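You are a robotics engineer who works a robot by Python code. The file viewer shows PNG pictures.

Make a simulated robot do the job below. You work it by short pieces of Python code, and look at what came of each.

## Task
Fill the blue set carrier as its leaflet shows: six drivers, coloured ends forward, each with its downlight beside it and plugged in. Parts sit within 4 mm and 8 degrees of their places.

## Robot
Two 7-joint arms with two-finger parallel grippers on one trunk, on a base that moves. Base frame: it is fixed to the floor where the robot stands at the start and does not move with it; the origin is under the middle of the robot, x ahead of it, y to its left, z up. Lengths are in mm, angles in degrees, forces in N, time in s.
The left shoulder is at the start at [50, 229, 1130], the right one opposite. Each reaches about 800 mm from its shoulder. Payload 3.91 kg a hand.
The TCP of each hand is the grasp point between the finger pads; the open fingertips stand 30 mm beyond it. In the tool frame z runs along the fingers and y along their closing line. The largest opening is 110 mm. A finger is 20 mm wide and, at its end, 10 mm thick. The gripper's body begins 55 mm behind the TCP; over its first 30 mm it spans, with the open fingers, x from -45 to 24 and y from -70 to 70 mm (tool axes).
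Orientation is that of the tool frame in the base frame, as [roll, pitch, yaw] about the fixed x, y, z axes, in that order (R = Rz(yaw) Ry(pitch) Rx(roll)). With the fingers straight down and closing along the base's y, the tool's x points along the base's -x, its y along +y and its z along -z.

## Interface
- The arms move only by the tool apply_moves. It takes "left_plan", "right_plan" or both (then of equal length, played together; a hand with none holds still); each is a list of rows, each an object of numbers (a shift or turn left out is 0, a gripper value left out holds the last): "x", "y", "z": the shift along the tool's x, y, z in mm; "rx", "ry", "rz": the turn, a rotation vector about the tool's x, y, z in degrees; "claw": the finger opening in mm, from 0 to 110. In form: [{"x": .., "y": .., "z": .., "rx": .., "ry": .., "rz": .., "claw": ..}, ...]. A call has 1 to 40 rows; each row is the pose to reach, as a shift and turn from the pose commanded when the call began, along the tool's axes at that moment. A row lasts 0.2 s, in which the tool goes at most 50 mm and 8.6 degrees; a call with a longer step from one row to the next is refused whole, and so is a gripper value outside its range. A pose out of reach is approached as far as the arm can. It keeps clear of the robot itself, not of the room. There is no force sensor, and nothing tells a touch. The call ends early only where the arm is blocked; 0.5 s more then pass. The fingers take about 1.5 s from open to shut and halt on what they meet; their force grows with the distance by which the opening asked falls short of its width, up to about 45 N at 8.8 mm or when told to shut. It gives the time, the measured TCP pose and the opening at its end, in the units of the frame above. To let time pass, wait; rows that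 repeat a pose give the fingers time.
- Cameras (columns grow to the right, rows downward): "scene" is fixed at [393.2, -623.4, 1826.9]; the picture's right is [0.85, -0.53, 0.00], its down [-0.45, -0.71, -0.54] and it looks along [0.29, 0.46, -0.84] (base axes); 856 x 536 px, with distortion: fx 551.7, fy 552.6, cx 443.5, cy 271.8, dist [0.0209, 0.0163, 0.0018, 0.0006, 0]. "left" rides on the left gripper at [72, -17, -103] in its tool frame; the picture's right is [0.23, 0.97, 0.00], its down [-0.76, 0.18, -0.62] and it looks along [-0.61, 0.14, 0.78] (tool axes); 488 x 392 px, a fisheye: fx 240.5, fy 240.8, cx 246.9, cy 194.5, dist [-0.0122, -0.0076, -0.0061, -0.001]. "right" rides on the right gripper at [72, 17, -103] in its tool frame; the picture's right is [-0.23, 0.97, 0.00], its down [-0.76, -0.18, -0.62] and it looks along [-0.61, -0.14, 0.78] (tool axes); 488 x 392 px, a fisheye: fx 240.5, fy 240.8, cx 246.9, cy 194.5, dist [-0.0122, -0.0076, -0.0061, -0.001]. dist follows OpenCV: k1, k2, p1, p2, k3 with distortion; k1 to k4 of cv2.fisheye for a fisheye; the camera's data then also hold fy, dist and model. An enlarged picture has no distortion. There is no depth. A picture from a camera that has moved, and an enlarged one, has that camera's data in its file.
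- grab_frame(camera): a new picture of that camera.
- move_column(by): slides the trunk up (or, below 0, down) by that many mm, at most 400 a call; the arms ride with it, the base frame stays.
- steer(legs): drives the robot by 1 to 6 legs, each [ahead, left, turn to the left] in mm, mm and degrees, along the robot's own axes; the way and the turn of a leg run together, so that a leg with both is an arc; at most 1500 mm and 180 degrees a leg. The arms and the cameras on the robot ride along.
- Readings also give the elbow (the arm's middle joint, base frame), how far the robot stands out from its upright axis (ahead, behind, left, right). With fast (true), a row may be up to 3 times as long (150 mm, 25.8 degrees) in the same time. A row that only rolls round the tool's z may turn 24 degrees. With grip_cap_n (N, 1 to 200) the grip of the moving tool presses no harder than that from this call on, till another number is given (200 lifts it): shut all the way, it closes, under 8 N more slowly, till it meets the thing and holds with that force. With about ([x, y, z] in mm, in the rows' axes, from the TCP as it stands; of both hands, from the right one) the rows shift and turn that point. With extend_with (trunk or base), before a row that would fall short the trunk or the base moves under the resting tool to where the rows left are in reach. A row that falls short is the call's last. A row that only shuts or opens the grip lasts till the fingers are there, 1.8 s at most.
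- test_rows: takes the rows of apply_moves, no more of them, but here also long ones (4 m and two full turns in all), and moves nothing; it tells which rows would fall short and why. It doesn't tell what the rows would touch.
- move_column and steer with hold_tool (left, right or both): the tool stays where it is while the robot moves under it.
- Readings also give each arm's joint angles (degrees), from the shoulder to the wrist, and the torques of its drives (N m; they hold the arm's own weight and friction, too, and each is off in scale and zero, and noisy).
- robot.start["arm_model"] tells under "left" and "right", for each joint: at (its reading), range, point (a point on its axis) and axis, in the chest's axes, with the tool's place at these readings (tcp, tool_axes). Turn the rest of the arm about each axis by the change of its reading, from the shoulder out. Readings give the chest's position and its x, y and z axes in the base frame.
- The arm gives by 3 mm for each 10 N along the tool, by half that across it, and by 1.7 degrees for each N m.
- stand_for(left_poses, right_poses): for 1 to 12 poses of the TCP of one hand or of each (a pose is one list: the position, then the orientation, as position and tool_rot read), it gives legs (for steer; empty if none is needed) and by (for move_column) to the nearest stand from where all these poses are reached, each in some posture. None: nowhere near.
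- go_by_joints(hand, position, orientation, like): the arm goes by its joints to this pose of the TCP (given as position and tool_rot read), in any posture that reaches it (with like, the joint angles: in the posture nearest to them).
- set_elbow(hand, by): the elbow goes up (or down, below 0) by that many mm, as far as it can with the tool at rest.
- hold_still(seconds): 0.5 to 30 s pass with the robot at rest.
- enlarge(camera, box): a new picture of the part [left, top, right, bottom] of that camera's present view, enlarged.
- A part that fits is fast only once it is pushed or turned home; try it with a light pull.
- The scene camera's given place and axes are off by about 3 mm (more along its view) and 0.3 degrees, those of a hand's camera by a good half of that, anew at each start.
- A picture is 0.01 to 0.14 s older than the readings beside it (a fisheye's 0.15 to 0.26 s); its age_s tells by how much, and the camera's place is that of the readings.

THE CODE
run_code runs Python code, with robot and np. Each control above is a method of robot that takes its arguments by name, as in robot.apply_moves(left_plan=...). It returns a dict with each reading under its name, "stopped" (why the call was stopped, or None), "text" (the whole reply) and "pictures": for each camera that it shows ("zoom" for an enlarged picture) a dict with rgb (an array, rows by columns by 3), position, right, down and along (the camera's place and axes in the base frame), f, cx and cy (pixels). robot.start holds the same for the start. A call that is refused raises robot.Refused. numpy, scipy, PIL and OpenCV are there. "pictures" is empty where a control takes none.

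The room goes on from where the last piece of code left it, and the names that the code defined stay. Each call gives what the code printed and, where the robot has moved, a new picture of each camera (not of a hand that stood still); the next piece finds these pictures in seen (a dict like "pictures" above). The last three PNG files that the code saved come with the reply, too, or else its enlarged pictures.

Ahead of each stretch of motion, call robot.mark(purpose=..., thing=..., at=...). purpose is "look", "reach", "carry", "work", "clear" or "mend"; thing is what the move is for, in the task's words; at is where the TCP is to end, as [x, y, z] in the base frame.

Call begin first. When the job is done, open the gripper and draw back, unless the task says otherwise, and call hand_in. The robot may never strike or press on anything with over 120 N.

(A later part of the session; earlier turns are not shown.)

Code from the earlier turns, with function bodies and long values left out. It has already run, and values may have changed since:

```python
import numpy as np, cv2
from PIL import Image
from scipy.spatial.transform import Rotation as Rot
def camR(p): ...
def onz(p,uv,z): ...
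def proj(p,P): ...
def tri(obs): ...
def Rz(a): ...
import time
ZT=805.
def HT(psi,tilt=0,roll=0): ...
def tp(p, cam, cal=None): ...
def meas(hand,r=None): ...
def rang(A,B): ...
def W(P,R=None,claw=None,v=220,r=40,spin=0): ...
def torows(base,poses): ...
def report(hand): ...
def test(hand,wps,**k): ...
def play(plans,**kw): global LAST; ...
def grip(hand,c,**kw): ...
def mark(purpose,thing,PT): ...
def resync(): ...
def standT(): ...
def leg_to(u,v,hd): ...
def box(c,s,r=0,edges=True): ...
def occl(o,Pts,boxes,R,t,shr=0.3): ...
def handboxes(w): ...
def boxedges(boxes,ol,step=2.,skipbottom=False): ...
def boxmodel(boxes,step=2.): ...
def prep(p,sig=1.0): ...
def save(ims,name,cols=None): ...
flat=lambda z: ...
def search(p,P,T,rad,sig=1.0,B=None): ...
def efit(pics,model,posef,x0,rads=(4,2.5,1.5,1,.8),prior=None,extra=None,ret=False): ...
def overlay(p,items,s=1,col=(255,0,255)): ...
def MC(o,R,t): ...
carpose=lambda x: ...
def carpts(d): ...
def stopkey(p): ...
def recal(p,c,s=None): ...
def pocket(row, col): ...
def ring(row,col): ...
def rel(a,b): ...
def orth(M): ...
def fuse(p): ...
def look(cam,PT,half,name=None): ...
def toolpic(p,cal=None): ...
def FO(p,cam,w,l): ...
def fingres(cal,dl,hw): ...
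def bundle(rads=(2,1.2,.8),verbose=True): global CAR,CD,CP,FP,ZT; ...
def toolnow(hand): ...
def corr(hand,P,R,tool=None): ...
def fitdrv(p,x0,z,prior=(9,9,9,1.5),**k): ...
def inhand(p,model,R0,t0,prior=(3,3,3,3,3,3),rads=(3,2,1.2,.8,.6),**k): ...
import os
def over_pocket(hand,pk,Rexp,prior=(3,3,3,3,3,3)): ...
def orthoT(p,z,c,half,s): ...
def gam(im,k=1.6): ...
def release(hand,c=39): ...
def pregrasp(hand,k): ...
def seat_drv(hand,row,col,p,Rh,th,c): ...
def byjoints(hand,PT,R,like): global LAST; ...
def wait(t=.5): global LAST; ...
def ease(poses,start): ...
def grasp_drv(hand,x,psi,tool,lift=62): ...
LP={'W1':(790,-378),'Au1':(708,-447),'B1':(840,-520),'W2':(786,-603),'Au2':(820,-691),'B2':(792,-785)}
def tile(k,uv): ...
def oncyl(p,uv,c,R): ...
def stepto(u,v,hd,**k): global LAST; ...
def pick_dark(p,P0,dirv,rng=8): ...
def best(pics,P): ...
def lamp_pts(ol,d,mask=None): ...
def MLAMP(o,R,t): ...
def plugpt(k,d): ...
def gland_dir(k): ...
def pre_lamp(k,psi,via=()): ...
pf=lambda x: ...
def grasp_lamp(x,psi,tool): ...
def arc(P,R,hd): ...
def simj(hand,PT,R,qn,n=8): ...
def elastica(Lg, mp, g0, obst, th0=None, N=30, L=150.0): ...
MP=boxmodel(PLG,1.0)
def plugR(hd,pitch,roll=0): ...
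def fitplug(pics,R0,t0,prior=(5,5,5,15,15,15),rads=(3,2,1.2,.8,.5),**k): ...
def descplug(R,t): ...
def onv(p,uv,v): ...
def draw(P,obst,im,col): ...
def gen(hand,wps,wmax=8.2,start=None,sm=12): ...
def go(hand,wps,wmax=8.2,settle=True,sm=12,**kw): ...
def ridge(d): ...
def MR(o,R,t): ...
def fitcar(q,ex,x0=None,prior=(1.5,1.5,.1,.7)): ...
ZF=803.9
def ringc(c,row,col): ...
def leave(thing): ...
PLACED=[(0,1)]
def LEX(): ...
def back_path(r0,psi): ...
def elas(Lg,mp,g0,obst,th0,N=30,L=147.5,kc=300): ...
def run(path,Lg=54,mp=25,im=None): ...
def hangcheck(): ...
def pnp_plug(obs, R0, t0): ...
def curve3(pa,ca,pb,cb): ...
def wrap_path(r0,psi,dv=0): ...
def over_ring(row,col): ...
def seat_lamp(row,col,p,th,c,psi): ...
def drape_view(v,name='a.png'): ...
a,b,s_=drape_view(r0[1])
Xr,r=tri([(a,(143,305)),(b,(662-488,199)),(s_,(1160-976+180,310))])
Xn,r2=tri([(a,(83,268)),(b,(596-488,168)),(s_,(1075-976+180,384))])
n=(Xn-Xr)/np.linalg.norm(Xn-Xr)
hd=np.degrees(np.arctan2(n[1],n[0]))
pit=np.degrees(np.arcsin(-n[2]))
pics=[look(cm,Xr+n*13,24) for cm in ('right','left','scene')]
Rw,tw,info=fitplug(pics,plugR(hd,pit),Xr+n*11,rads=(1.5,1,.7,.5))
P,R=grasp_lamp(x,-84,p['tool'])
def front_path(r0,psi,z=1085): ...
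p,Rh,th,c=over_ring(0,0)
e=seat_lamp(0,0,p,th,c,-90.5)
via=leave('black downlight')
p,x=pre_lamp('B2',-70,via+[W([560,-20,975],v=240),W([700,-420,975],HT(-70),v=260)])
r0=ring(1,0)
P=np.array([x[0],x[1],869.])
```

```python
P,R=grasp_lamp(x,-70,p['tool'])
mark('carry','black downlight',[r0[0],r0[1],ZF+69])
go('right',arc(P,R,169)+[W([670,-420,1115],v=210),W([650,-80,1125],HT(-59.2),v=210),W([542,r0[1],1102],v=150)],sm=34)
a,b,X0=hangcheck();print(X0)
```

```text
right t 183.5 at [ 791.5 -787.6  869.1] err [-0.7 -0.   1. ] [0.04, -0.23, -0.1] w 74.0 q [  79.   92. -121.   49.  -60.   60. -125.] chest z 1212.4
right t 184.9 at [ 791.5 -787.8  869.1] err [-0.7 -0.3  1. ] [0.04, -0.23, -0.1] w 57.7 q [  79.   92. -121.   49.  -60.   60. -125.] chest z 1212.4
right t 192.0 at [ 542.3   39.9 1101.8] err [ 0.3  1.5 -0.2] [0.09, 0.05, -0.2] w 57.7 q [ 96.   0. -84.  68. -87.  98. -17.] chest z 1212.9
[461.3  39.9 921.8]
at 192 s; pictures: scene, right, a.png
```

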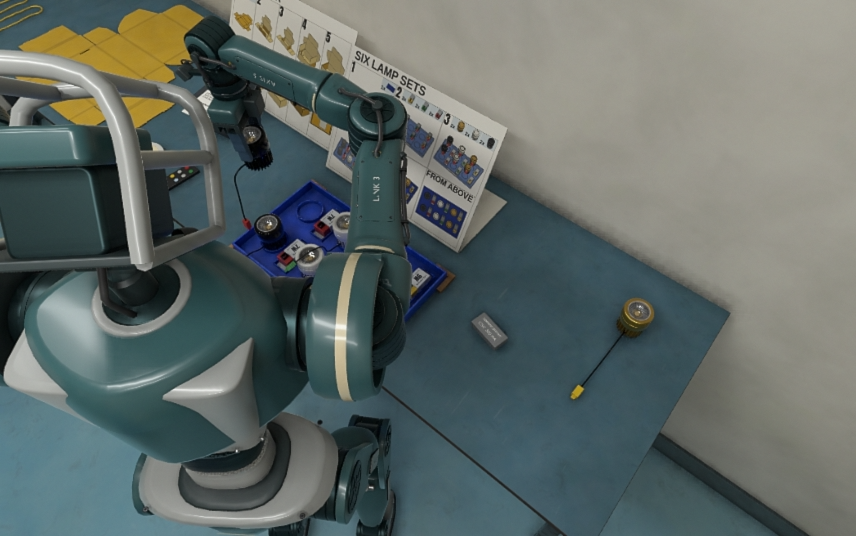

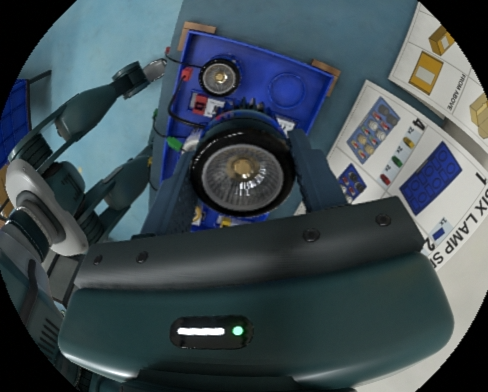

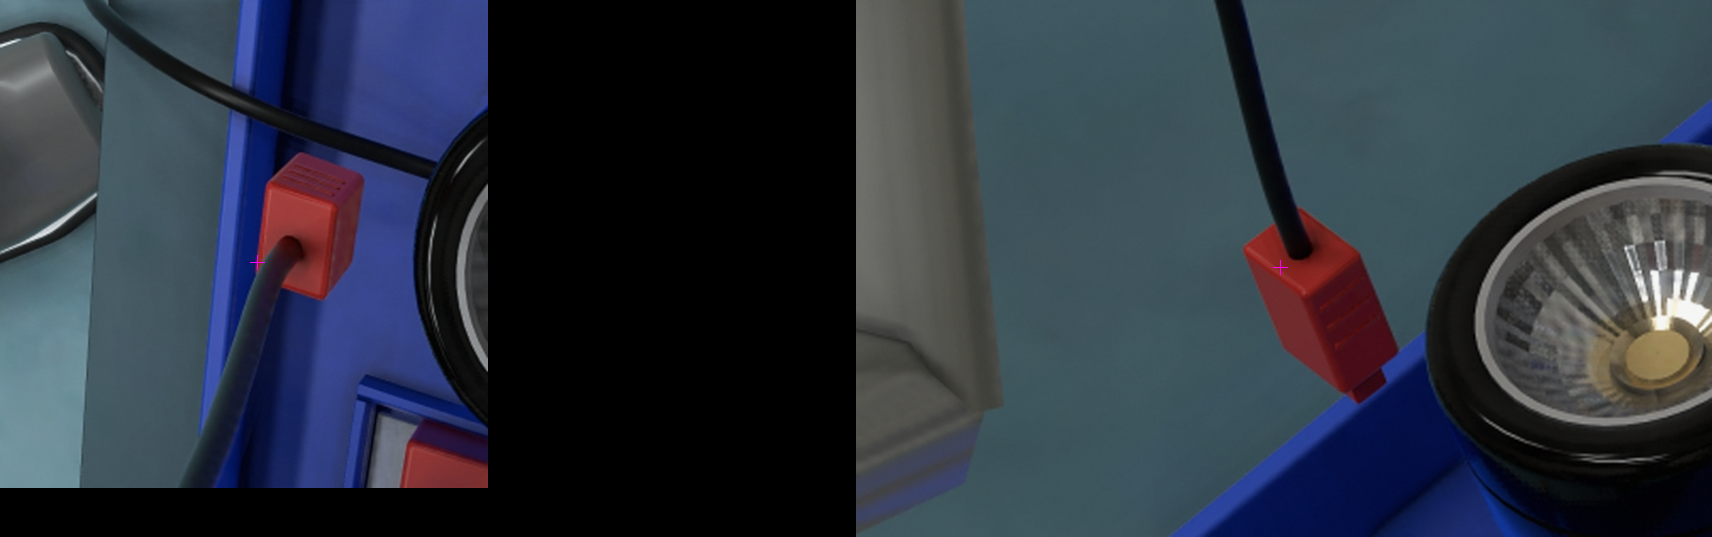

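```python
X,r=tri([(a,(291,246)),(b,(1300-856,250))]);print(X,r,X-meas('right')[0])
print(curve3(a,[(270,285),(250,340),(225,410),(205,470)],b,[(1300-856,250),(1270-856,165),(1245-856,75),(1228-856,0)]))
q=look('right',ring(0,0)+[0,0,55],45);xx,info=efit([q],MLAMP,lambda x:(np.eye(3),np.array(x)),[*ring(0,0)[:2],ZF],rads=(3,2,1.2,.8),prior=[9,9,.3]);print(xx,info)
```

```text
[465.4  42.6 919.2] [0.42, 0.42] [ -76.9    2.7 -182.6]
[[464.   38.1 924.3   0.1]
 [469.2  40.1 958.5   0. ]
 [469.7  35.6 972.5   0.6]
 [468.5  30.2 978.    1.4]]
[503.7  39.5 803.1] n 134 med 0.10
at 192 s; pictures: 454_zoom.png
```

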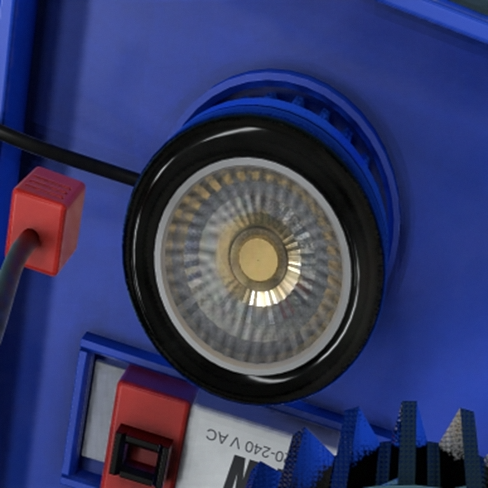

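```python
def wrap_path(r0,psi,dv=0,u0=540):
    pts=[(u0,1055,1),(568,1045,1),(592,1029,1),(612,1008,1),(628,985,.8),(639,960,.5),(642,935,.3),(637,913,.1),(625,897,0),(r0[0],890,0)]
    return [W([u_,r0[1]+dv*f_,z_],HT(psi),v=70 if z_>920 else 45) for u_,z_,f_ in pts]
go('right',wrap_path(r0,-57.7,-.5),sm=14)
p,Rh,th,c=over_ring(1,0)
a,b,s_=drape_view(r0[1],'b.png')
```

```text
right t 197.4 at [614.9  39.7 889.6] err [ 1.1  1.3 -0.4] [0.14, -0.03, -0.0] w 57.7 q [ 77.  -1. -94.  50. -98.  78. -34.] chest z 1212.9
in hand t [ 0.5  0.1 69.2] rot [ 0.  0. -0.] n 88 med 0.04
carrier [ 558.4 -154.4   -0.1  811.4] n 63 med 0.06
at 197 s; pictures: scene, right, a.png, b.png
```

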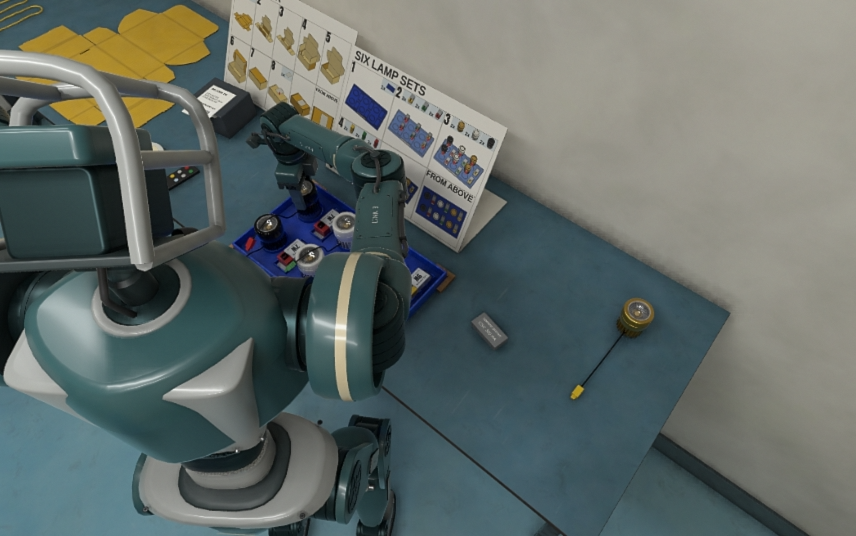

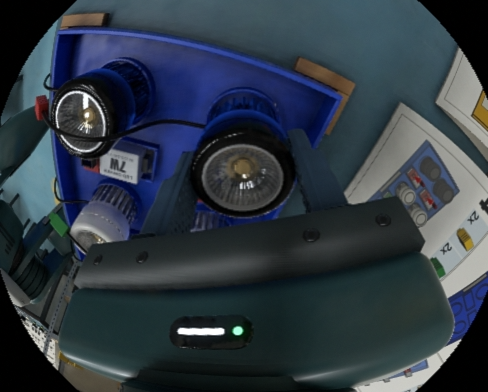

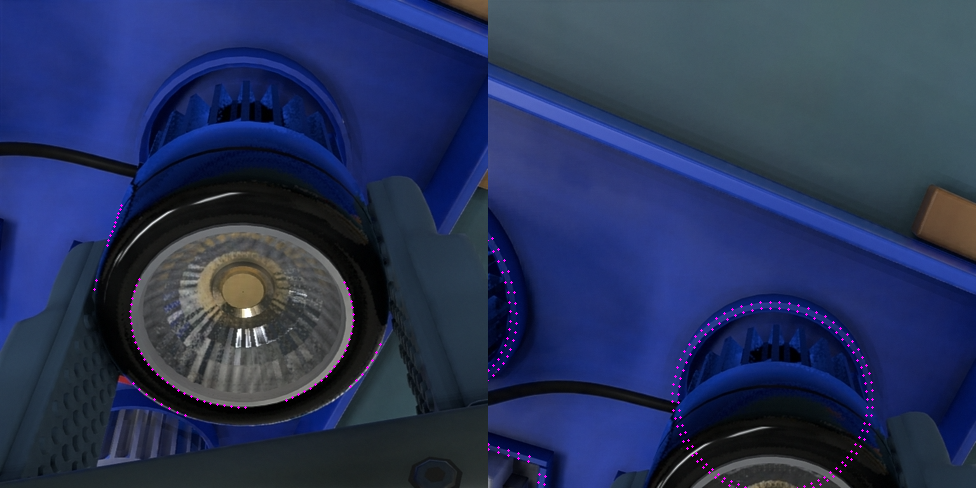

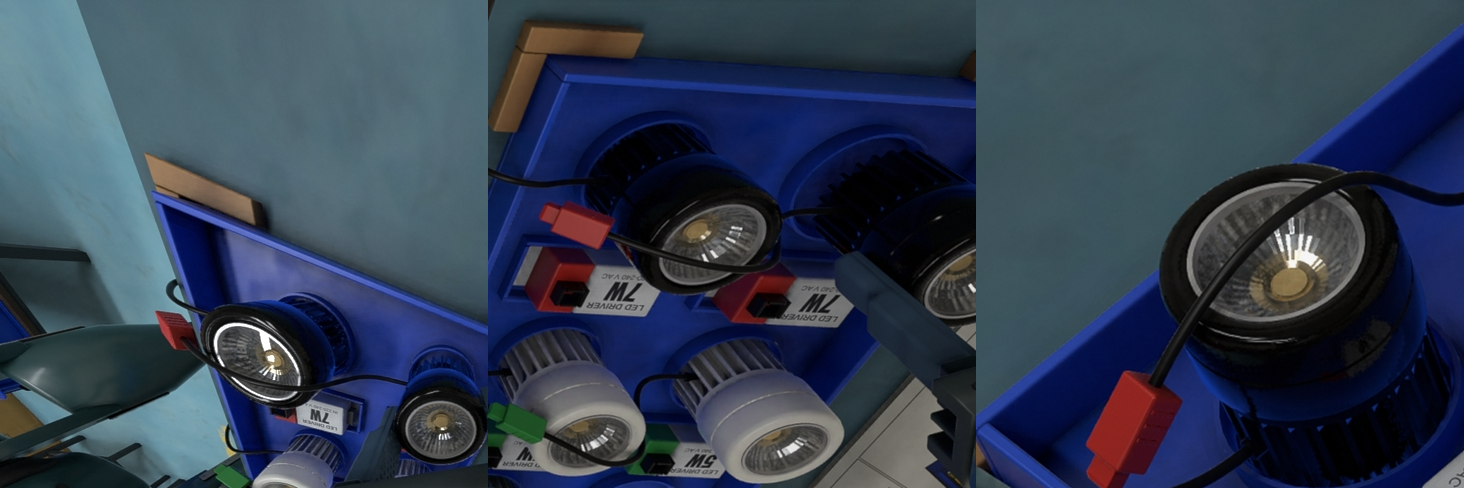

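```python
e=seat_lamp(1,0,p,th,c,-57.7)
assert np.abs(e[:2]).max()<2 and e[2]<2.5
PLACED.append((1,0))
drape_view(r0[1],'c.png')
via=leave('black downlight')
mark('reach','gold downlight',[*LP['Au2'],ZT+69])
p,x=pre_lamp('Au2',-65,via+[W([640,-20,970],v=240),W([730,-420,970],HT(-65),v=260)])
r0=ring(1,2);P=np.array([x[0],x[1],869.])
test('right',[W(P)]+arc(P,HT(-65),177)+[W([650,-420,1110],HT(-62),v=200),W([542,r0[1],1102],v=150)]+wrap_path(r0,-62)+[W([r0[0],r0[1],872])])
```

```text
right t 198.7 at [613.3  39.4 874. ] err [0.3 1.9 0.6] [0.29, -0.06, -0.0] w 57.7 q [ 76.  -2. -95.  48. -98.  77. -35.] chest z 1212.9
carrier [ 558.2 -154.2   -0.1  812. ] n 43 med 0.06 lamp off [-0.3  0.1  0.5]
right t 199.3 at [613.4  39.5 874.1] err [0.3 2.  0.7] [0.29, -0.06, -0.0] w 67.6 q [ 76.  -2. -95.  48. -98.  77. -35.] chest z 1212.9
Traceback (most recent call last):
  File "code97", line 8, in <module>
    p,x=pre_lamp('Au2',-65,via+[W([640,-20,970],v=240),W([730,-420,970],HT(-65),v=260)])
        ~~~~~~~~^^^^^^^^^^^^^^^^^^^^^^^^^^^^^^^^^^^^^^^^^^^^^^^^^^^^^^^^^^^^^^^^^^^^^^^^
  File "code63", line 13, in pre_lamp
    go('right',wp)
    ~~^^^^^^^^^^^^
  File "code71", line 30, in go
    return play({hand:ease(ps,CMD[hand]) if settle else ps},**kw)
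  File "code17", line 63, in play
    r=robot.apply_moves(**{h+'_plan':torows(CMD[h],v[i:i+40]) for h,v in plans.items()},**kw);LAST=r
Refused: row 6 steps farther than a row can; nothing moved
at 199 s; pictures: scene, right, b.png, c.png
```

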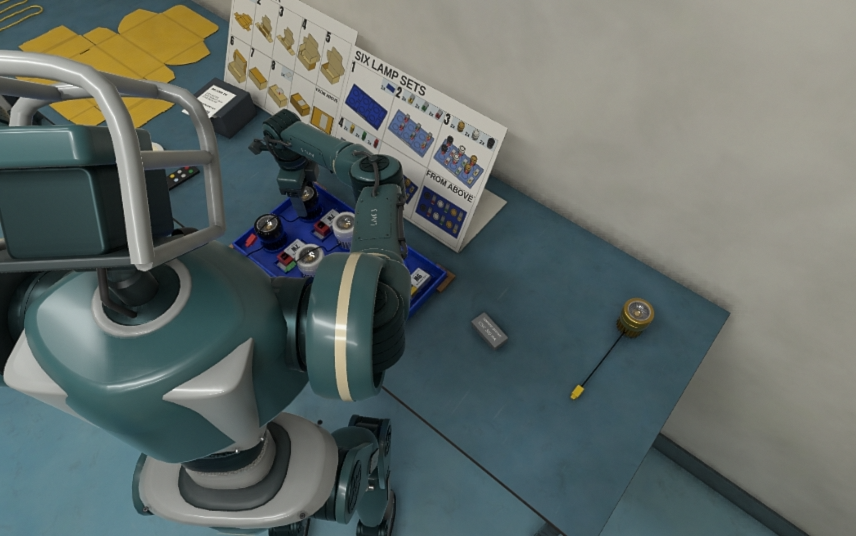

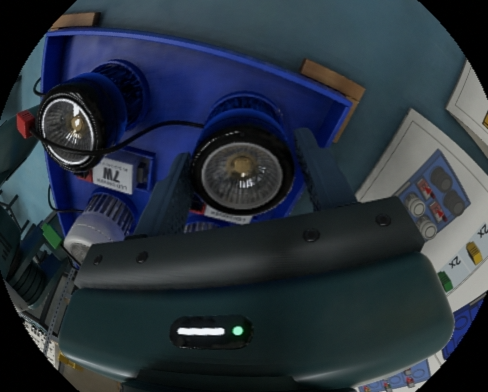

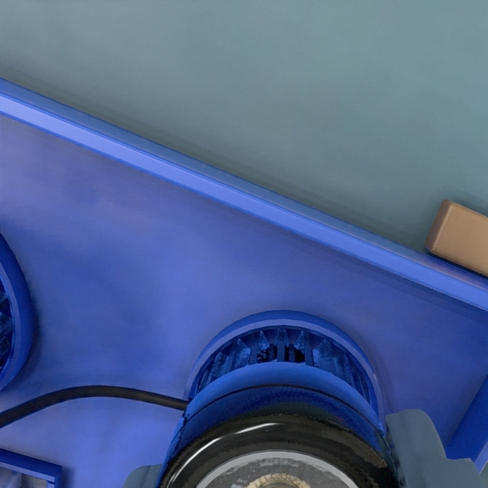

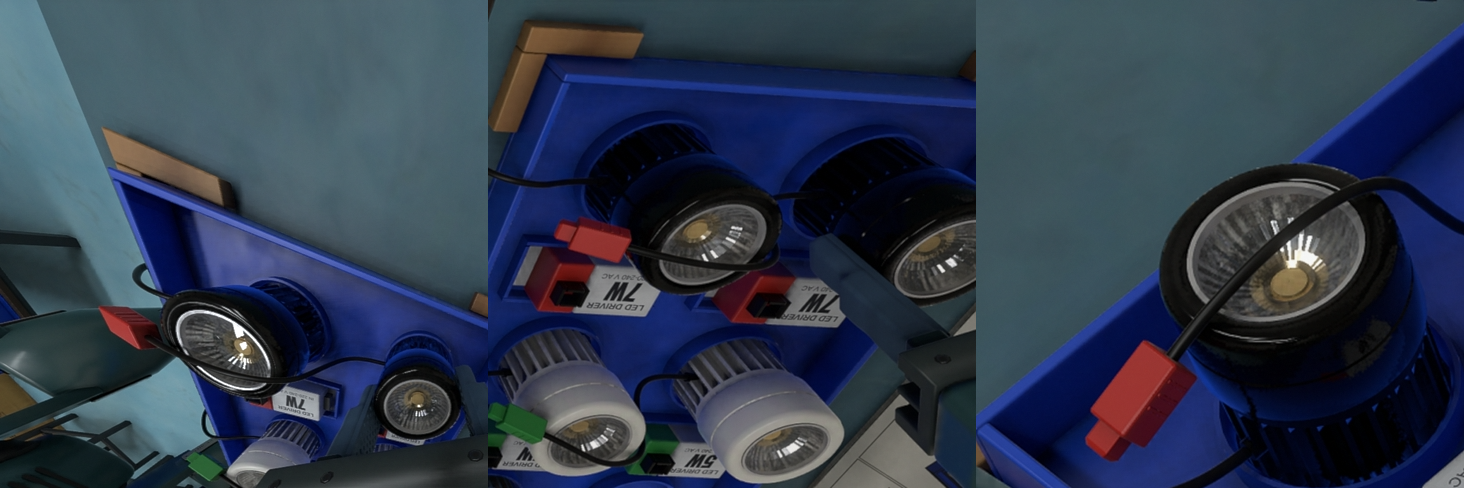

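```python
p,x=pre_lamp('Au2',-65,via+[W([640,-20,970],v=240),W([730,-420,970],HT(-65),v=240)])
r0=ring(1,2);P=np.array([x[0],x[1],869.])
test('right',[W(P)]+arc(P,HT(-65),177)+[W([650,-420,1110],HT(-62),v=200),W([542,r0[1],1102],v=150)]+wrap_path(r0,-62)+[W([r0[0],r0[1],872])])
```

```text
right t 204.0 at [ 817.7 -692.1  918.6] err [-0.7  0.2  1.2] [-0.1, -0.27, 0.1] w 78.1 q [  72.   94.  -95.   67.  -79.   69. -108.] chest z 1210.3
Au2 [ 818.4 -692.4] [ 819.3 -691.8  800.4] n 137 med 0.09
47 rows: every row is in reach
at 204 s; pictures: scene, right, a.png
```

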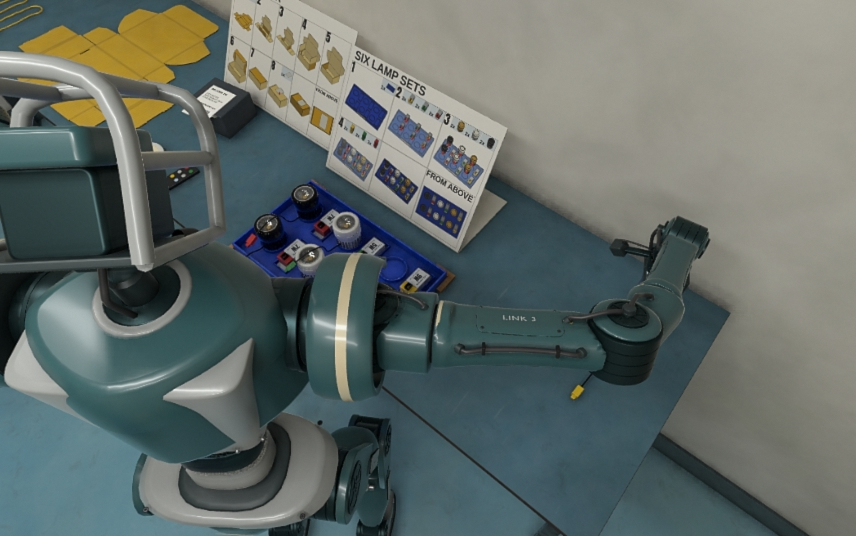

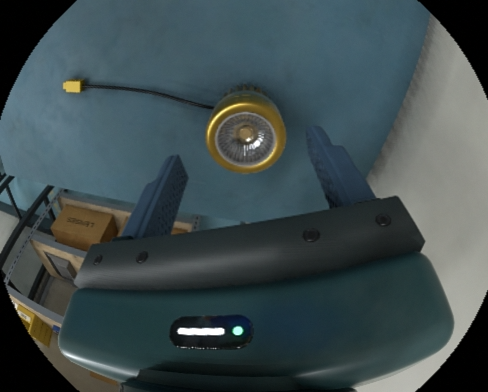

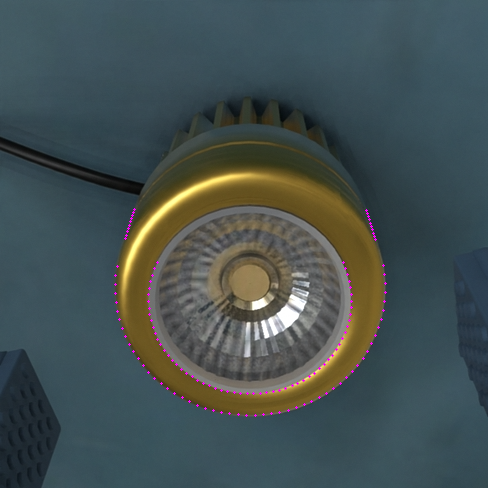

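```python
P,R=grasp_lamp(x,-65,p['tool'])
mark('carry','gold downlight',[r0[0],r0[1],ZF+69])
go('right',arc(P,R,177)+[W([650,-420,1110],HT(-62),v=200),W([541,r0[1],1102],v=150)],sm=34)
Pm=meas('right')[0];X0=Pm+[-79,0,-181]
a=look('right',X0,25)
q=look('right',ring(0,2)+[0,0,55],45);xx,info=efit([q],MLAMP,lambda x:(np.eye(3),np.array(x)),[*ring(0,2)[:2],ZF],rads=(3,2,1.2,.8),prior=[9,9,.3]);print(xx,info)
save([a['rgb'],overlay(q,[(MLAMP,np.eye(3),xx)])],'a.png')
```

```text
right t 205.7 at [ 819.4 -692.   866.7] err [-0.7  0.3 -0.7] [0.22, -0.25, -0.19] w 73.7 q [  67.   89. -100.   62.  -72.   61. -111.] chest z 1210.3
right t 207.1 at [ 819.2 -692.   866.8] err [-0.8  0.2 -0.6] [0.13, -0.29, 0.01] w 58.3 q [  66.   89. -100.   62.  -72.   61. -112.] chest z 1210.3
right t 212.7 at [ 542.  -221.6 1102.8] err [1.  0.  0.8] [-0.22, -0.01, -0.0] w 58.3 q [ 90.  46. -73. 128. -79. 104.   1.] chest z 1212.0
[ 503.3 -220.9  805.3] n 135 med 0.05
at 213 s; pictures: scene, right, a.png
```

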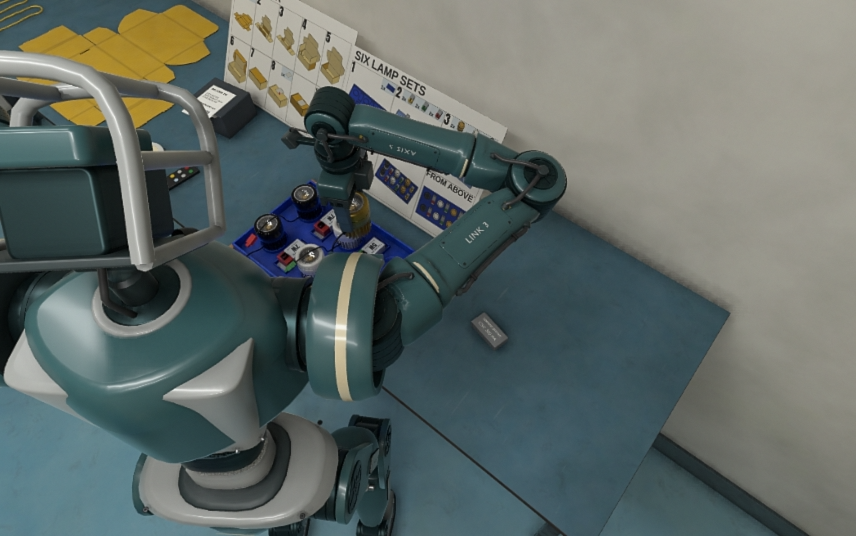

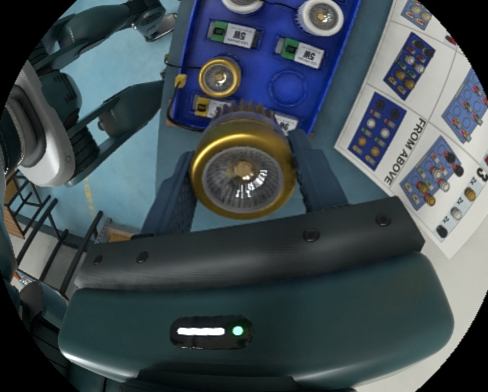

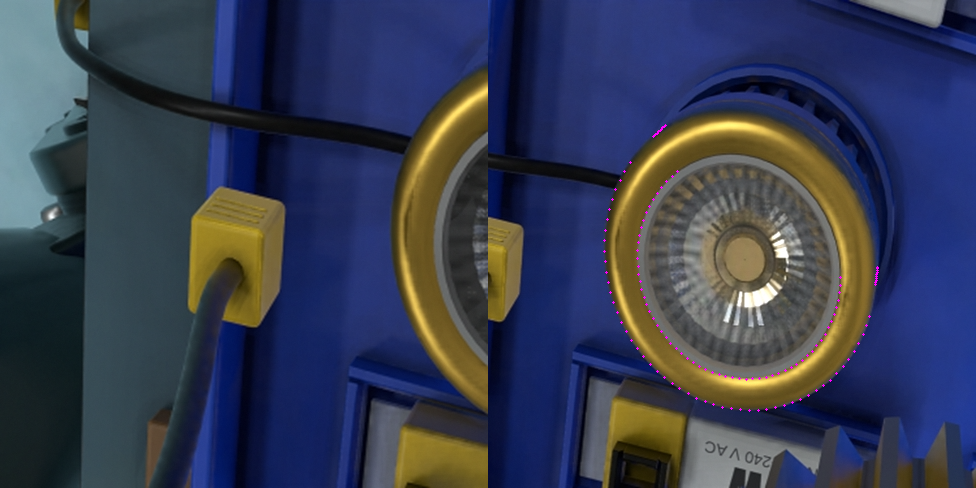

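```python
X=onz(a,(229,269),Pm[2]-179);print(X)
dv=xx[1]-X[1];psi=-62-np.degrees(dv/95);print(dv,psi)
assert abs(dv)<8
go('right',wrap_path(r0,psi,0,543),sm=14)
p,Rh,th,c=over_ring(1,2)
save([look('right',[490,r0[1],880],70)['rgb']],'b.png')
```

```text
[ 460.5 -223.3  923.8]
2.426166799218663 -63.46325387357888
right t 218.2 at [ 614.2 -220.2  890.3] err [0.5 1.4 0.3] [-0.18, -0.09, 0.06] w 58.3 q [  68.   50.  -88.  113. -109.   82.  -16.] chest z 1211.2
in hand t [-0.1  0.1 67.9] rot [ 0. -0.  0.] n 80 med 0.05
carrier [ 558.6 -154.4   -0.1  812.6] n 264 med 0.13
at 218 s; pictures: scene, right, a.png, b.png
```

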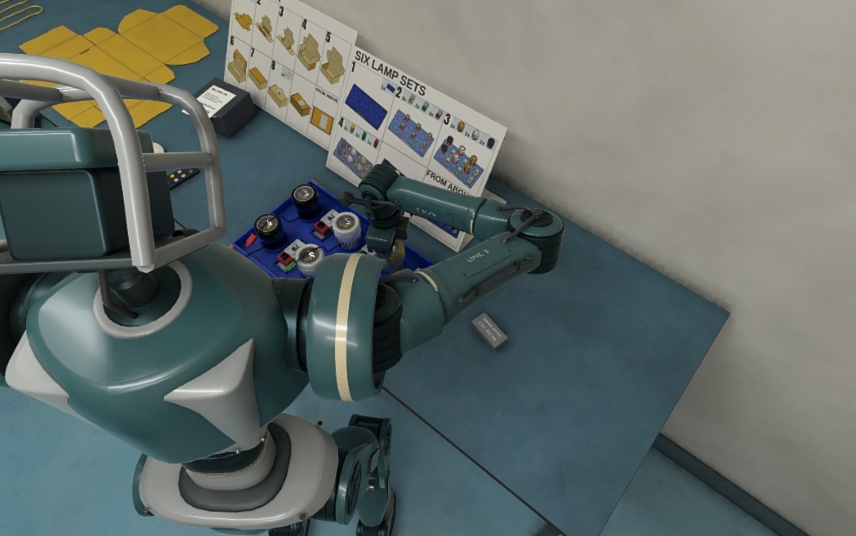

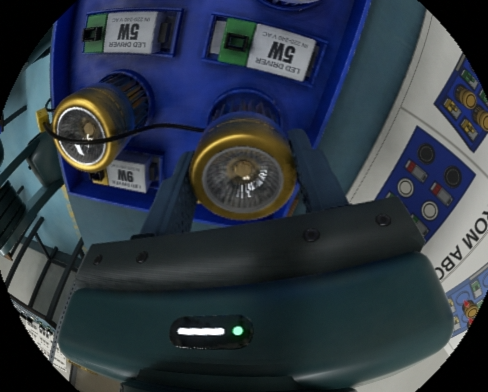

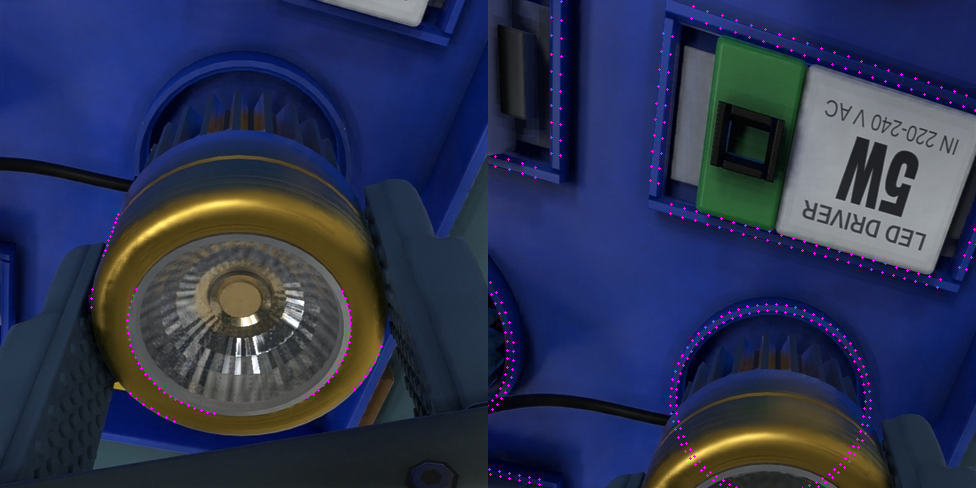

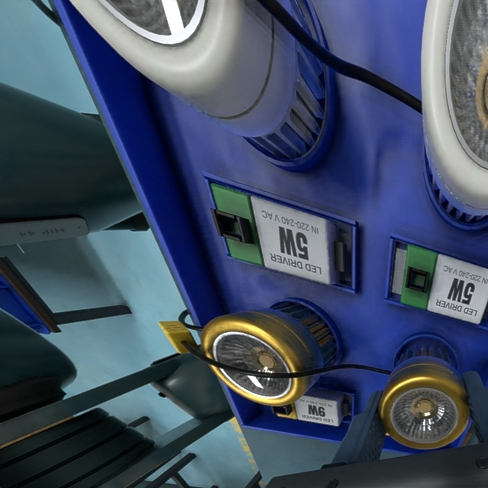

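```python
e=seat_lamp(1,2,p,th,c,psi)
PLACED.append((1,2))
PV={'red':[look(cm,[460,38,868],26) for cm in ('left','scene')],'green':[look(cm,[460,-81,870],26) for cm in ('left','scene')],'yellow':[look('right',[460,-222,868],26)]}
cr=lambda q:q['rgb'][25:513,184:672] if q['cam']=='scene' else q['rgb']
save([cr(q) for k in PV for q in PV[k]]+[np.array(Image.open('b.png'))],'a.png',3)
os.remove('b.png')
```

```text
right t 219.5 at [ 613.4 -220.7  872.7] err [-0.2  1.2  0.5] [-0.34, -0.18, 0.14] w 58.3 q [  66.   49.  -89.  111. -111.   80.  -16.] chest z 1211.2
carrier [ 558.9 -154.2   -0.1  813.1] n 209 med 0.14 lamp off [ 0.2 -0.1 -0.1]
at 220 s; pictures: scene, right, a.png
```

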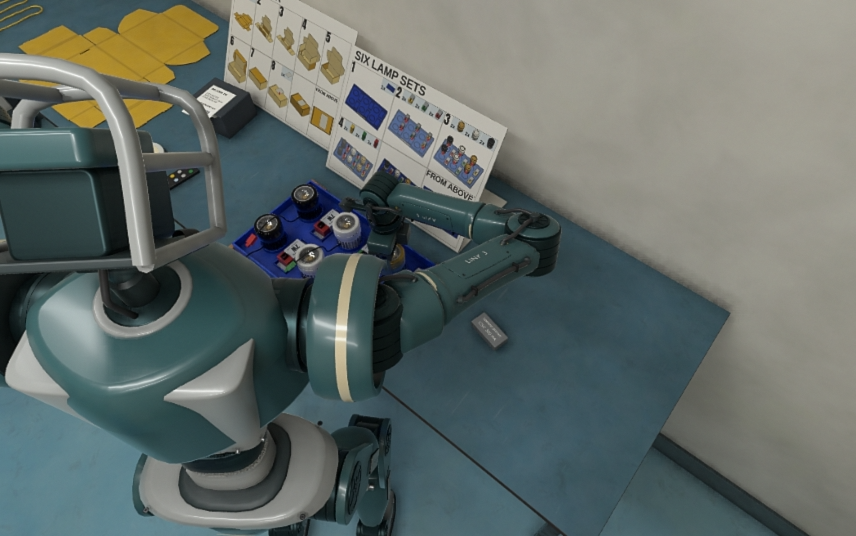

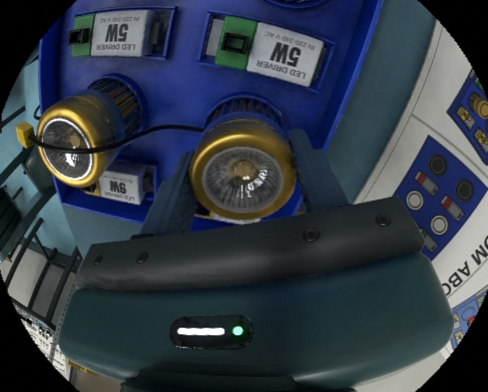

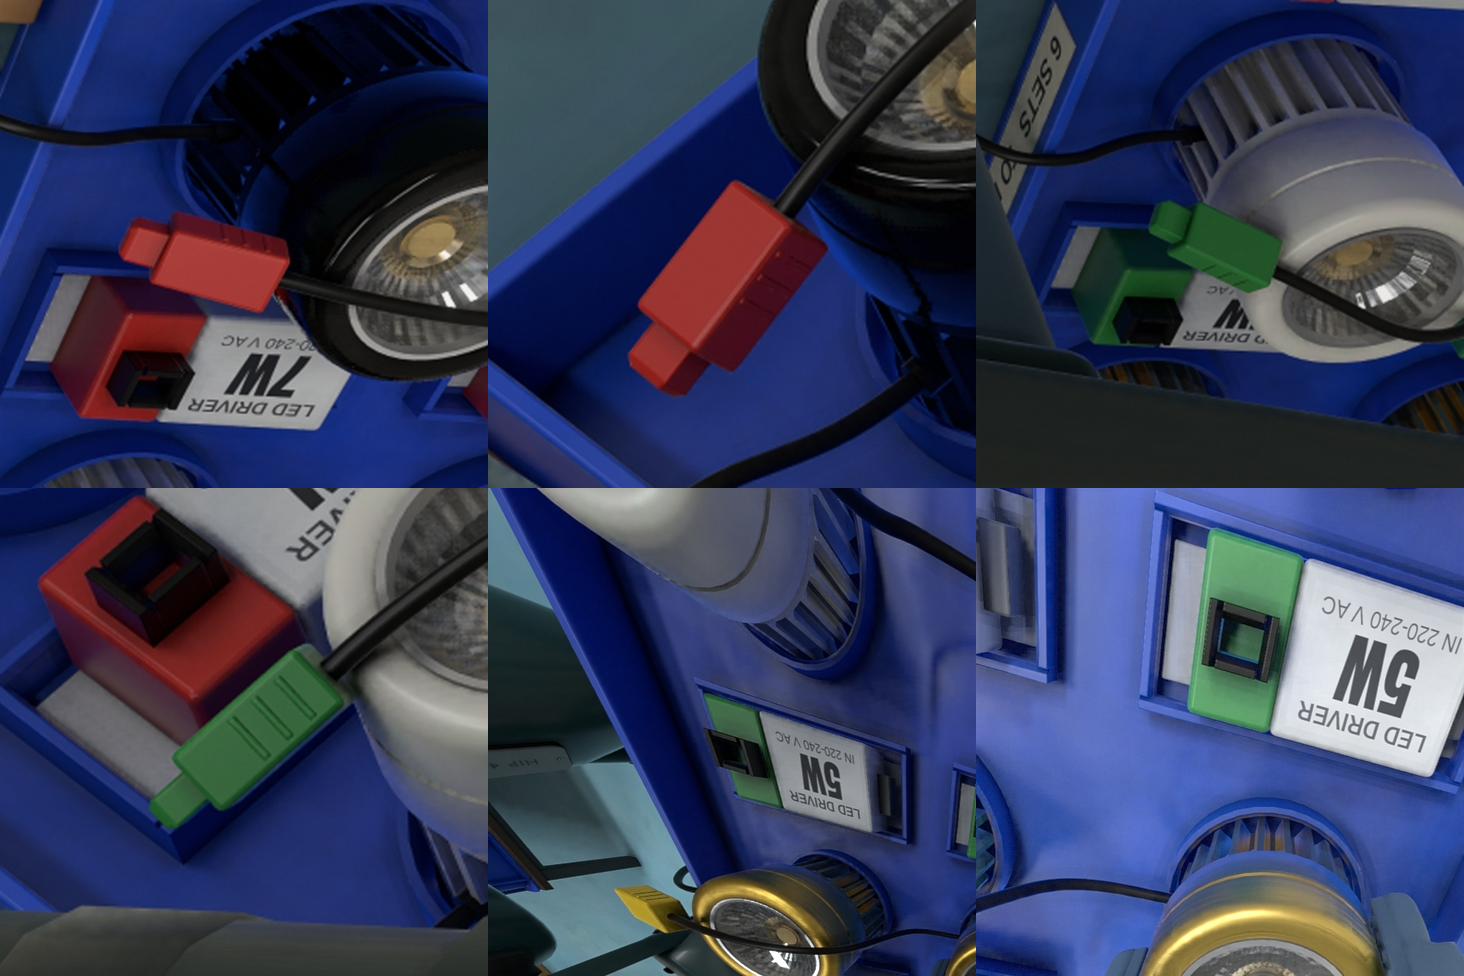

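```python
def cmask(q,col):
    key='m'+col
    if key not in q:
        im=cv2.GaussianBlur(q['rgb'].astype(np.float32),(0,0),.8);r,g,b=im[...,0],im[...,1],im[...,2];s=r+g+b+12
        if col=='red': v=(r-np.maximum(g,b))/s-.08
        elif col=='green': v=(g-np.maximum(r,b))/s-.06
        else: v=(np.minimum(r,g*1.15)-b)/s-.13
        q[key]=np.clip(.5+v*14,0,1)
    return q[key]
SG=np.array([[a_,b_,c_] for a_ in(-1,1) for b_ in(-1,1) for c_ in(-1,1)])
FACES=[(ax,s,[i for i in range(8) if SG[i,ax]==s]) for ax in range(3) for s in(-1,1)]
FACES=[(ax,s,[l[0],l[1],l[3],l[2]]) for ax,s,l in FACES]
PB=[(np.zeros(3),np.array([10.85,6.3,4.4])),(np.array([14.2,0,0]),np.array([3.3,4.1,2.4]))]
def plabel(q,R,t,roi):
    x0,y0,w,h=roi;lab=np.zeros((h,w),np.uint8);ol=(q['position']-t)@R
    order=(1,0) if ol[0]<11 else (0,1)
    for bi in order:
        c,hh=PB[bi];cc=((c+SG*hh)@R.T+t-q['position'])@q['cR'];uv=(cc[:,:2]/cc[:,2:]*q['f']+[q['cx']-x0,q['cy']-y0])
        uv=np.round(uv*16).astype(np.int32)
        for fi,(ax,s,l) in enumerate(FACES):
            if s*(ol[ax]-c[ax])>hh[ax]: cv2.fillConvexPoly(lab,uv[l],1+fi+6*bi,cv2.LINE_8,4)
    return lab
def cem(cost,sig,n=70,it=32,seed=0):
    rng=np.random.default_rng(seed);d=len(sig);mu=np.zeros(d);C=np.diag(np.array(sig,float)**2);best=(cost(mu),mu)
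    for i in range(it):
        X=rng.multivariate_normal(mu,C,n*(3 if i<2 else 1));f=np.array([cost(x) for x in X]);o=np.argsort(f)[:n//5];E=X[o]
        if f[o[0]]<best[0]: best=(f[o[0]],X[o[0]])
        C=.55*C+.45*((E-mu).T@(E-mu))/len(E);mu=E.mean(0)
    return (cost(mu),mu) if cost(mu)<best[0]+1e-3 else best
def regfit(pics,col,pf,sig,shift=0.,lam=6.,seeds=2):
    R0,t0=pf(np.zeros(len(sig)));V=[]
    for q in pics:
        q['cR']=camR(q);uv=proj(q,t0+R0[:,0]*3);sc=q['f']/((t0-q['position'])@q['along']);H,Wd=q['rgb'].shape[:2];rr=34*sc
        x0,y0=int(max(uv[0]-rr,0)),int(max(uv[1]-rr,0));x1,y1=int(min(uv[0]+rr,Wd)),int(min(uv[1]+rr,H))
        m=cmask(q,col)[y0:y1,x0:x1].copy();lum=np.log(q['rgb'][y0:y1,x0:x1].astype(np.float32).sum(2)+20)
        wgt=.5-m
        dark=(q['rgb'][y0:y1,x0:x1].max(2)<32)&(m<.5);wgt[dark]=.1
        if 'tool' in q:
            hm=np.zeros(m.shape,np.uint8)
            for s in(1,-1):
                Pq=(np.array([0,s*(q['w']/2+5.6),-5])+SG*[10,5,35])@q['tool'][1].T+q['tool'][0]
                if ((q['position']-q['tool'][0])@q['tool'][1])[1]*s>q['w']/2 or 1: cv2.fillConvexPoly(hm,cv2.convexHull(np.round(proj(q,Pq)-[x0,y0]).astype(np.int32)),1)
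            wgt[(hm>0)&(m<.5)]=q.get('fw',0.05)
        for bx,Rb,tb in q.get('hide',[]):
            hm=np.zeros(m.shape,np.uint8);cv2.fillConvexPoly(hm,cv2.convexHull(np.round(proj(q,(bx['c']+SG*bx['h'])@Rb.T+tb)-[x0,y0]).astype(np.int32)),1);wgt[(hm>0)&(m<.5)]=0.02
        V.append((q,(x0,y0,x1-x0,y1-y0),wgt.ravel(),m.ravel(),(m*lum).ravel(),(m*lum*lum).ravel(),sc))
    ns=2*(len(pics)-1) if shift else 0
    def offs(x,i):
        if not ns or i==0: return 0
        return pics[i]['cR'][:,:2]@x[len(sig)+2*i-2:][:2]
    def cost(x):
        R,t=pf(x);c=0
        for i,(q,roi,wg,m,ml,ml2,sc) in enumerate(V):
            lab=plabel(q,R,t+offs(x,i),roi).ravel();k=np.flatnonzero(lab);l=lab[k]
            n=np.bincount(l,m[k],13)+1e-6;s1=np.bincount(l,ml[k],13);s2=np.bincount(l,ml2[k],13)
            c+=(wg[k].sum()+lam*(s2-s1*s1/n).sum())/sc**2
        if ns: c+=((x[len(sig):]/shift)**2).sum()*.5
        return c+((x[:len(sig)]/np.array(sig))**2).sum()*.3
    f,x=min([cem(cost,list(sig)+[shift]*ns,seed=s) for s in range(seeds)],key=lambda r:r[0])
    R,t=pf(x);return R,t,x,f,[t+offs(x,i) for i in range(len(pics))]
def free6(R0,t0): return lambda x:(R0@Rot.from_rotvec(np.radians(x[3:6])).as_matrix(),np.array(t0,float)+x[:3])
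def drawplug(q,R,t,size=488):
    q['cR']=camR(q);H,Wd=q['rgb'].shape[:2];lab=plabel(q,R,t,(0,0,Wd,H));e=(np.diff(lab,axis=0,append=lab[-1:])!=0)|(np.diff(lab,axis=1,append=lab[:,-1:])!=0)
    im=gam(q['rgb'],1.35);im[e]=(255,0,255) if 1 else 0;u,v=proj(q,t);u=int(np.clip(u-size/2,0,max(Wd-size,0)));v=int(np.clip(v-size/2,0,max(H-size,0)));return im[v:v+size,u:u+size]
PLUG={};ims=[];t0=time.time()
for col,R0,tt in [('red',plugR(185,30),[460,36,868]),('green',plugR(168,20,-45),[462,-81,870])]:
    R_,t_,x_,f_,ts=regfit(PV[col],col,free6(R0,tt),[3,3,3,20,10,10],shift=1.);PLUG[col]=(R_,np.mean(ts,0));print(col,descplug(R_,t_),x_,f_)
    ims+=[drawplug(q,R_,t2) for q,t2 in zip(PV[col],ts)]
print(time.time()-t0);save(ims,'a.png',4)
```

```text
red c [456.8  34.6 867. ] nose [-0.93, 0.02, -0.37] tilt-from-down 68.4 wide [-0.03, -1.0, 0.03] [-3.2 -1.4 -1.   4.6 -8.5 -5.3 -0.5 -0.4] -364.7455735011577
green c [460.8 -81.4 871.6] nose [-0.93, 0.2, -0.3] tilt-from-down 72.6 wide [-0.03, -0.86, -0.5] [-1.2 -0.4  1.6 13.3 -1.8 -1.8  0.  -1.1] -211.07082599106099
35.98700761795044
at 220 s; pictures: a.png
```

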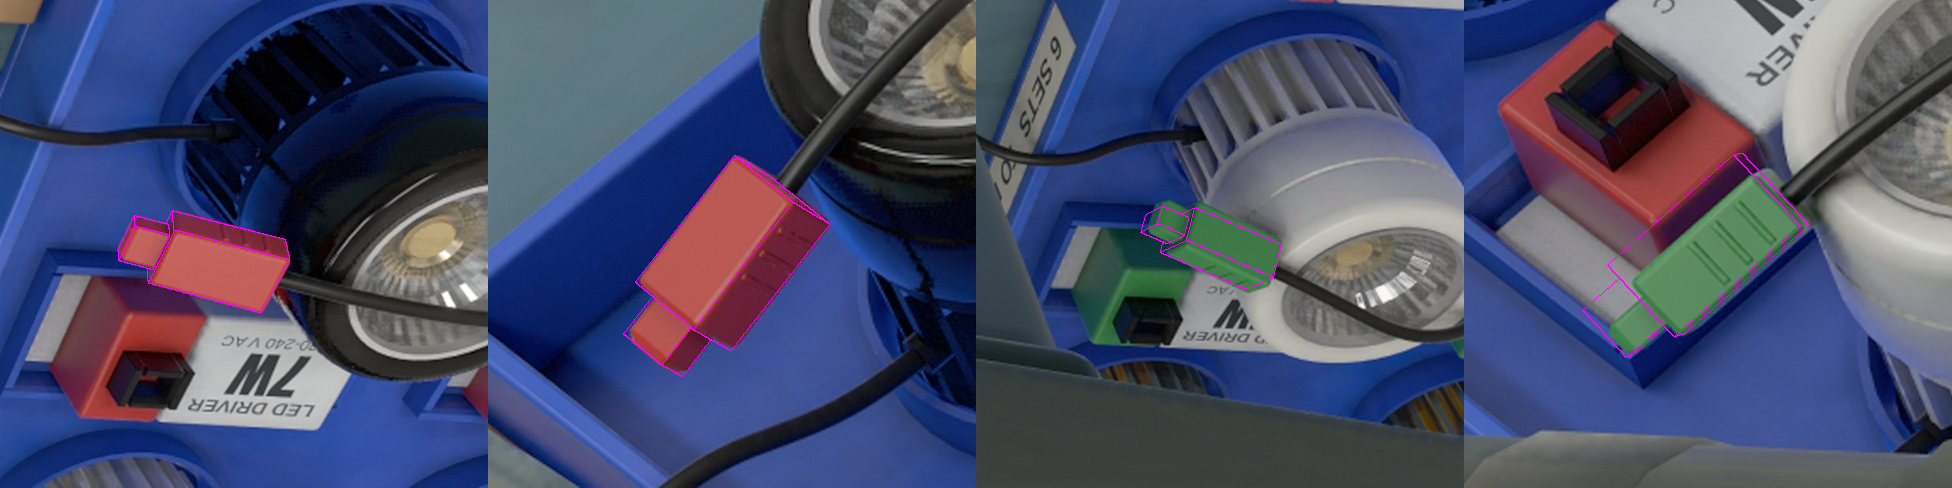

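```python
ims=[]
PV['yellow']=[look('right',[458,-222,868],17)]
for col,R0,tt,sg in [('green',plugR(168,18,50),[461,-81,871],[3,3,3,15,10,10]),('yellow',plugR(180,22,0),[457,-222,867],[3,3,2,15,8,8])]:
    R_,t_,x_,f_,ts=regfit(PV[col],col,free6(R0,tt),sg,shift=1.,seeds=1);PLUG[col]=(R_,np.mean(ts,0));print(col,descplug(R_,t_),x_,f_,R_[:,2])
    ims+=[drawplug(q,R_,t2) for q,t2 in zip(PV[col],ts)]
save(ims,'a.png',4)
```

```text
green c [462.6 -82.1 870.1] nose [-0.92, 0.23, -0.33] tilt-from-down 70.8 wide [-0.4, -0.47, 0.79] [ 1.6 -1.1 -0.9  7.4 -0.7 -2.  -0.9  0.3] -273.182421881615 [0.  0.9 0.5]
yellow c [ 441.7 -219.8  862.5] nose [-0.66, -0.14, -0.74] tilt-from-down 42.4 wide [0.09, -0.99, 0.11] [-15.3   2.2  -4.5   2.2  26.3   7.9] -32.43083117981362 [-0.7  0.   0.7]
at 220 s; pictures: a.png
```

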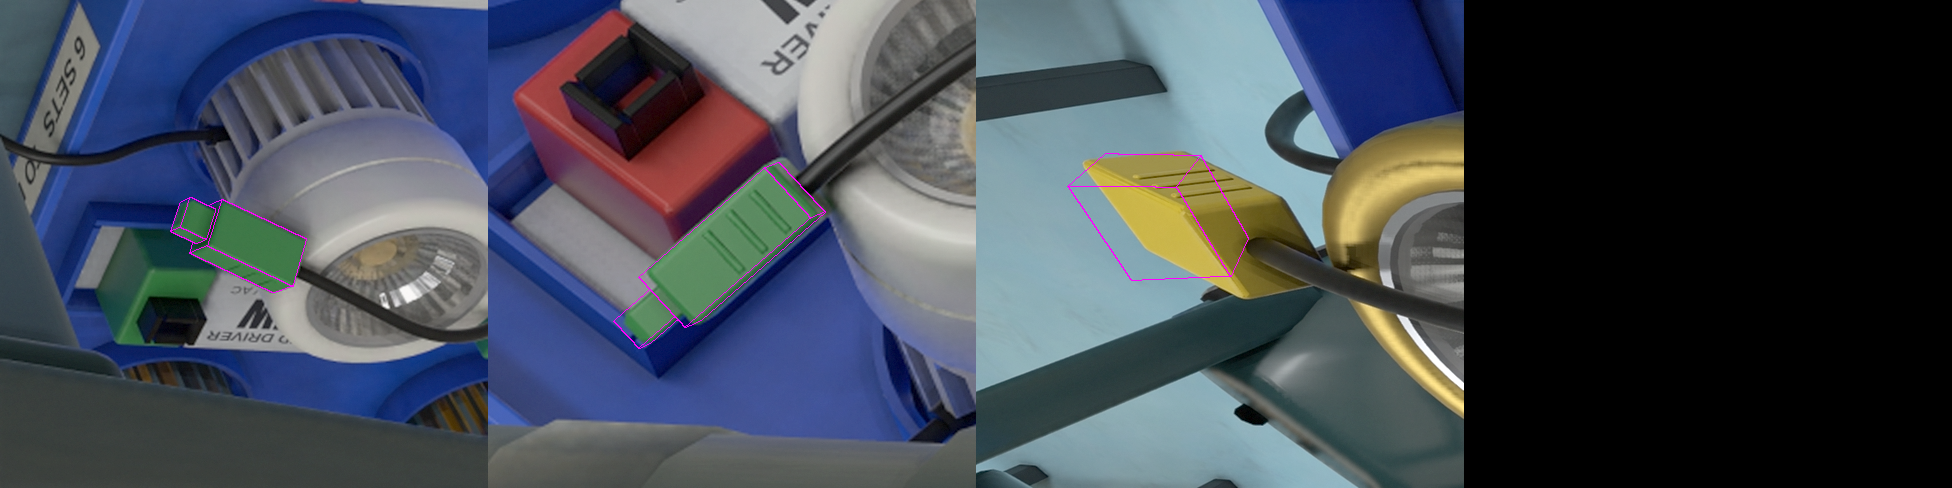

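```python
q=PV['yellow'][0]
ob=[(q,s,(u-976,v)) for s,(u,v) in [((-1,-1,1),(1185,212)),((-1,1,1),(1241,298)),((-1,-1,-1),(1283,198)),((1,-1,1),(1082,162)),((1,1,1),(1146,247)),((1,-1,-1),(1186,152))]]
R_,t_=pnp_plug(ob,plugR(180,22),[457,-222,867]);print(descplug(R_,t_));PLUG['yellow']=(R_,t_)
save([drawplug(q,R_,t_),np.repeat((cmask(q,'yellow')*255).astype(np.uint8)[...,None],3,2)],'a.png')
```

```text
rms 0.46
c [ 455.8 -215.9  869. ] nose [-0.92, -0.01, -0.38] tilt-from-down 67.4 wide [0.0, -1.0, 0.03]
at 220 s; pictures: a.png
```

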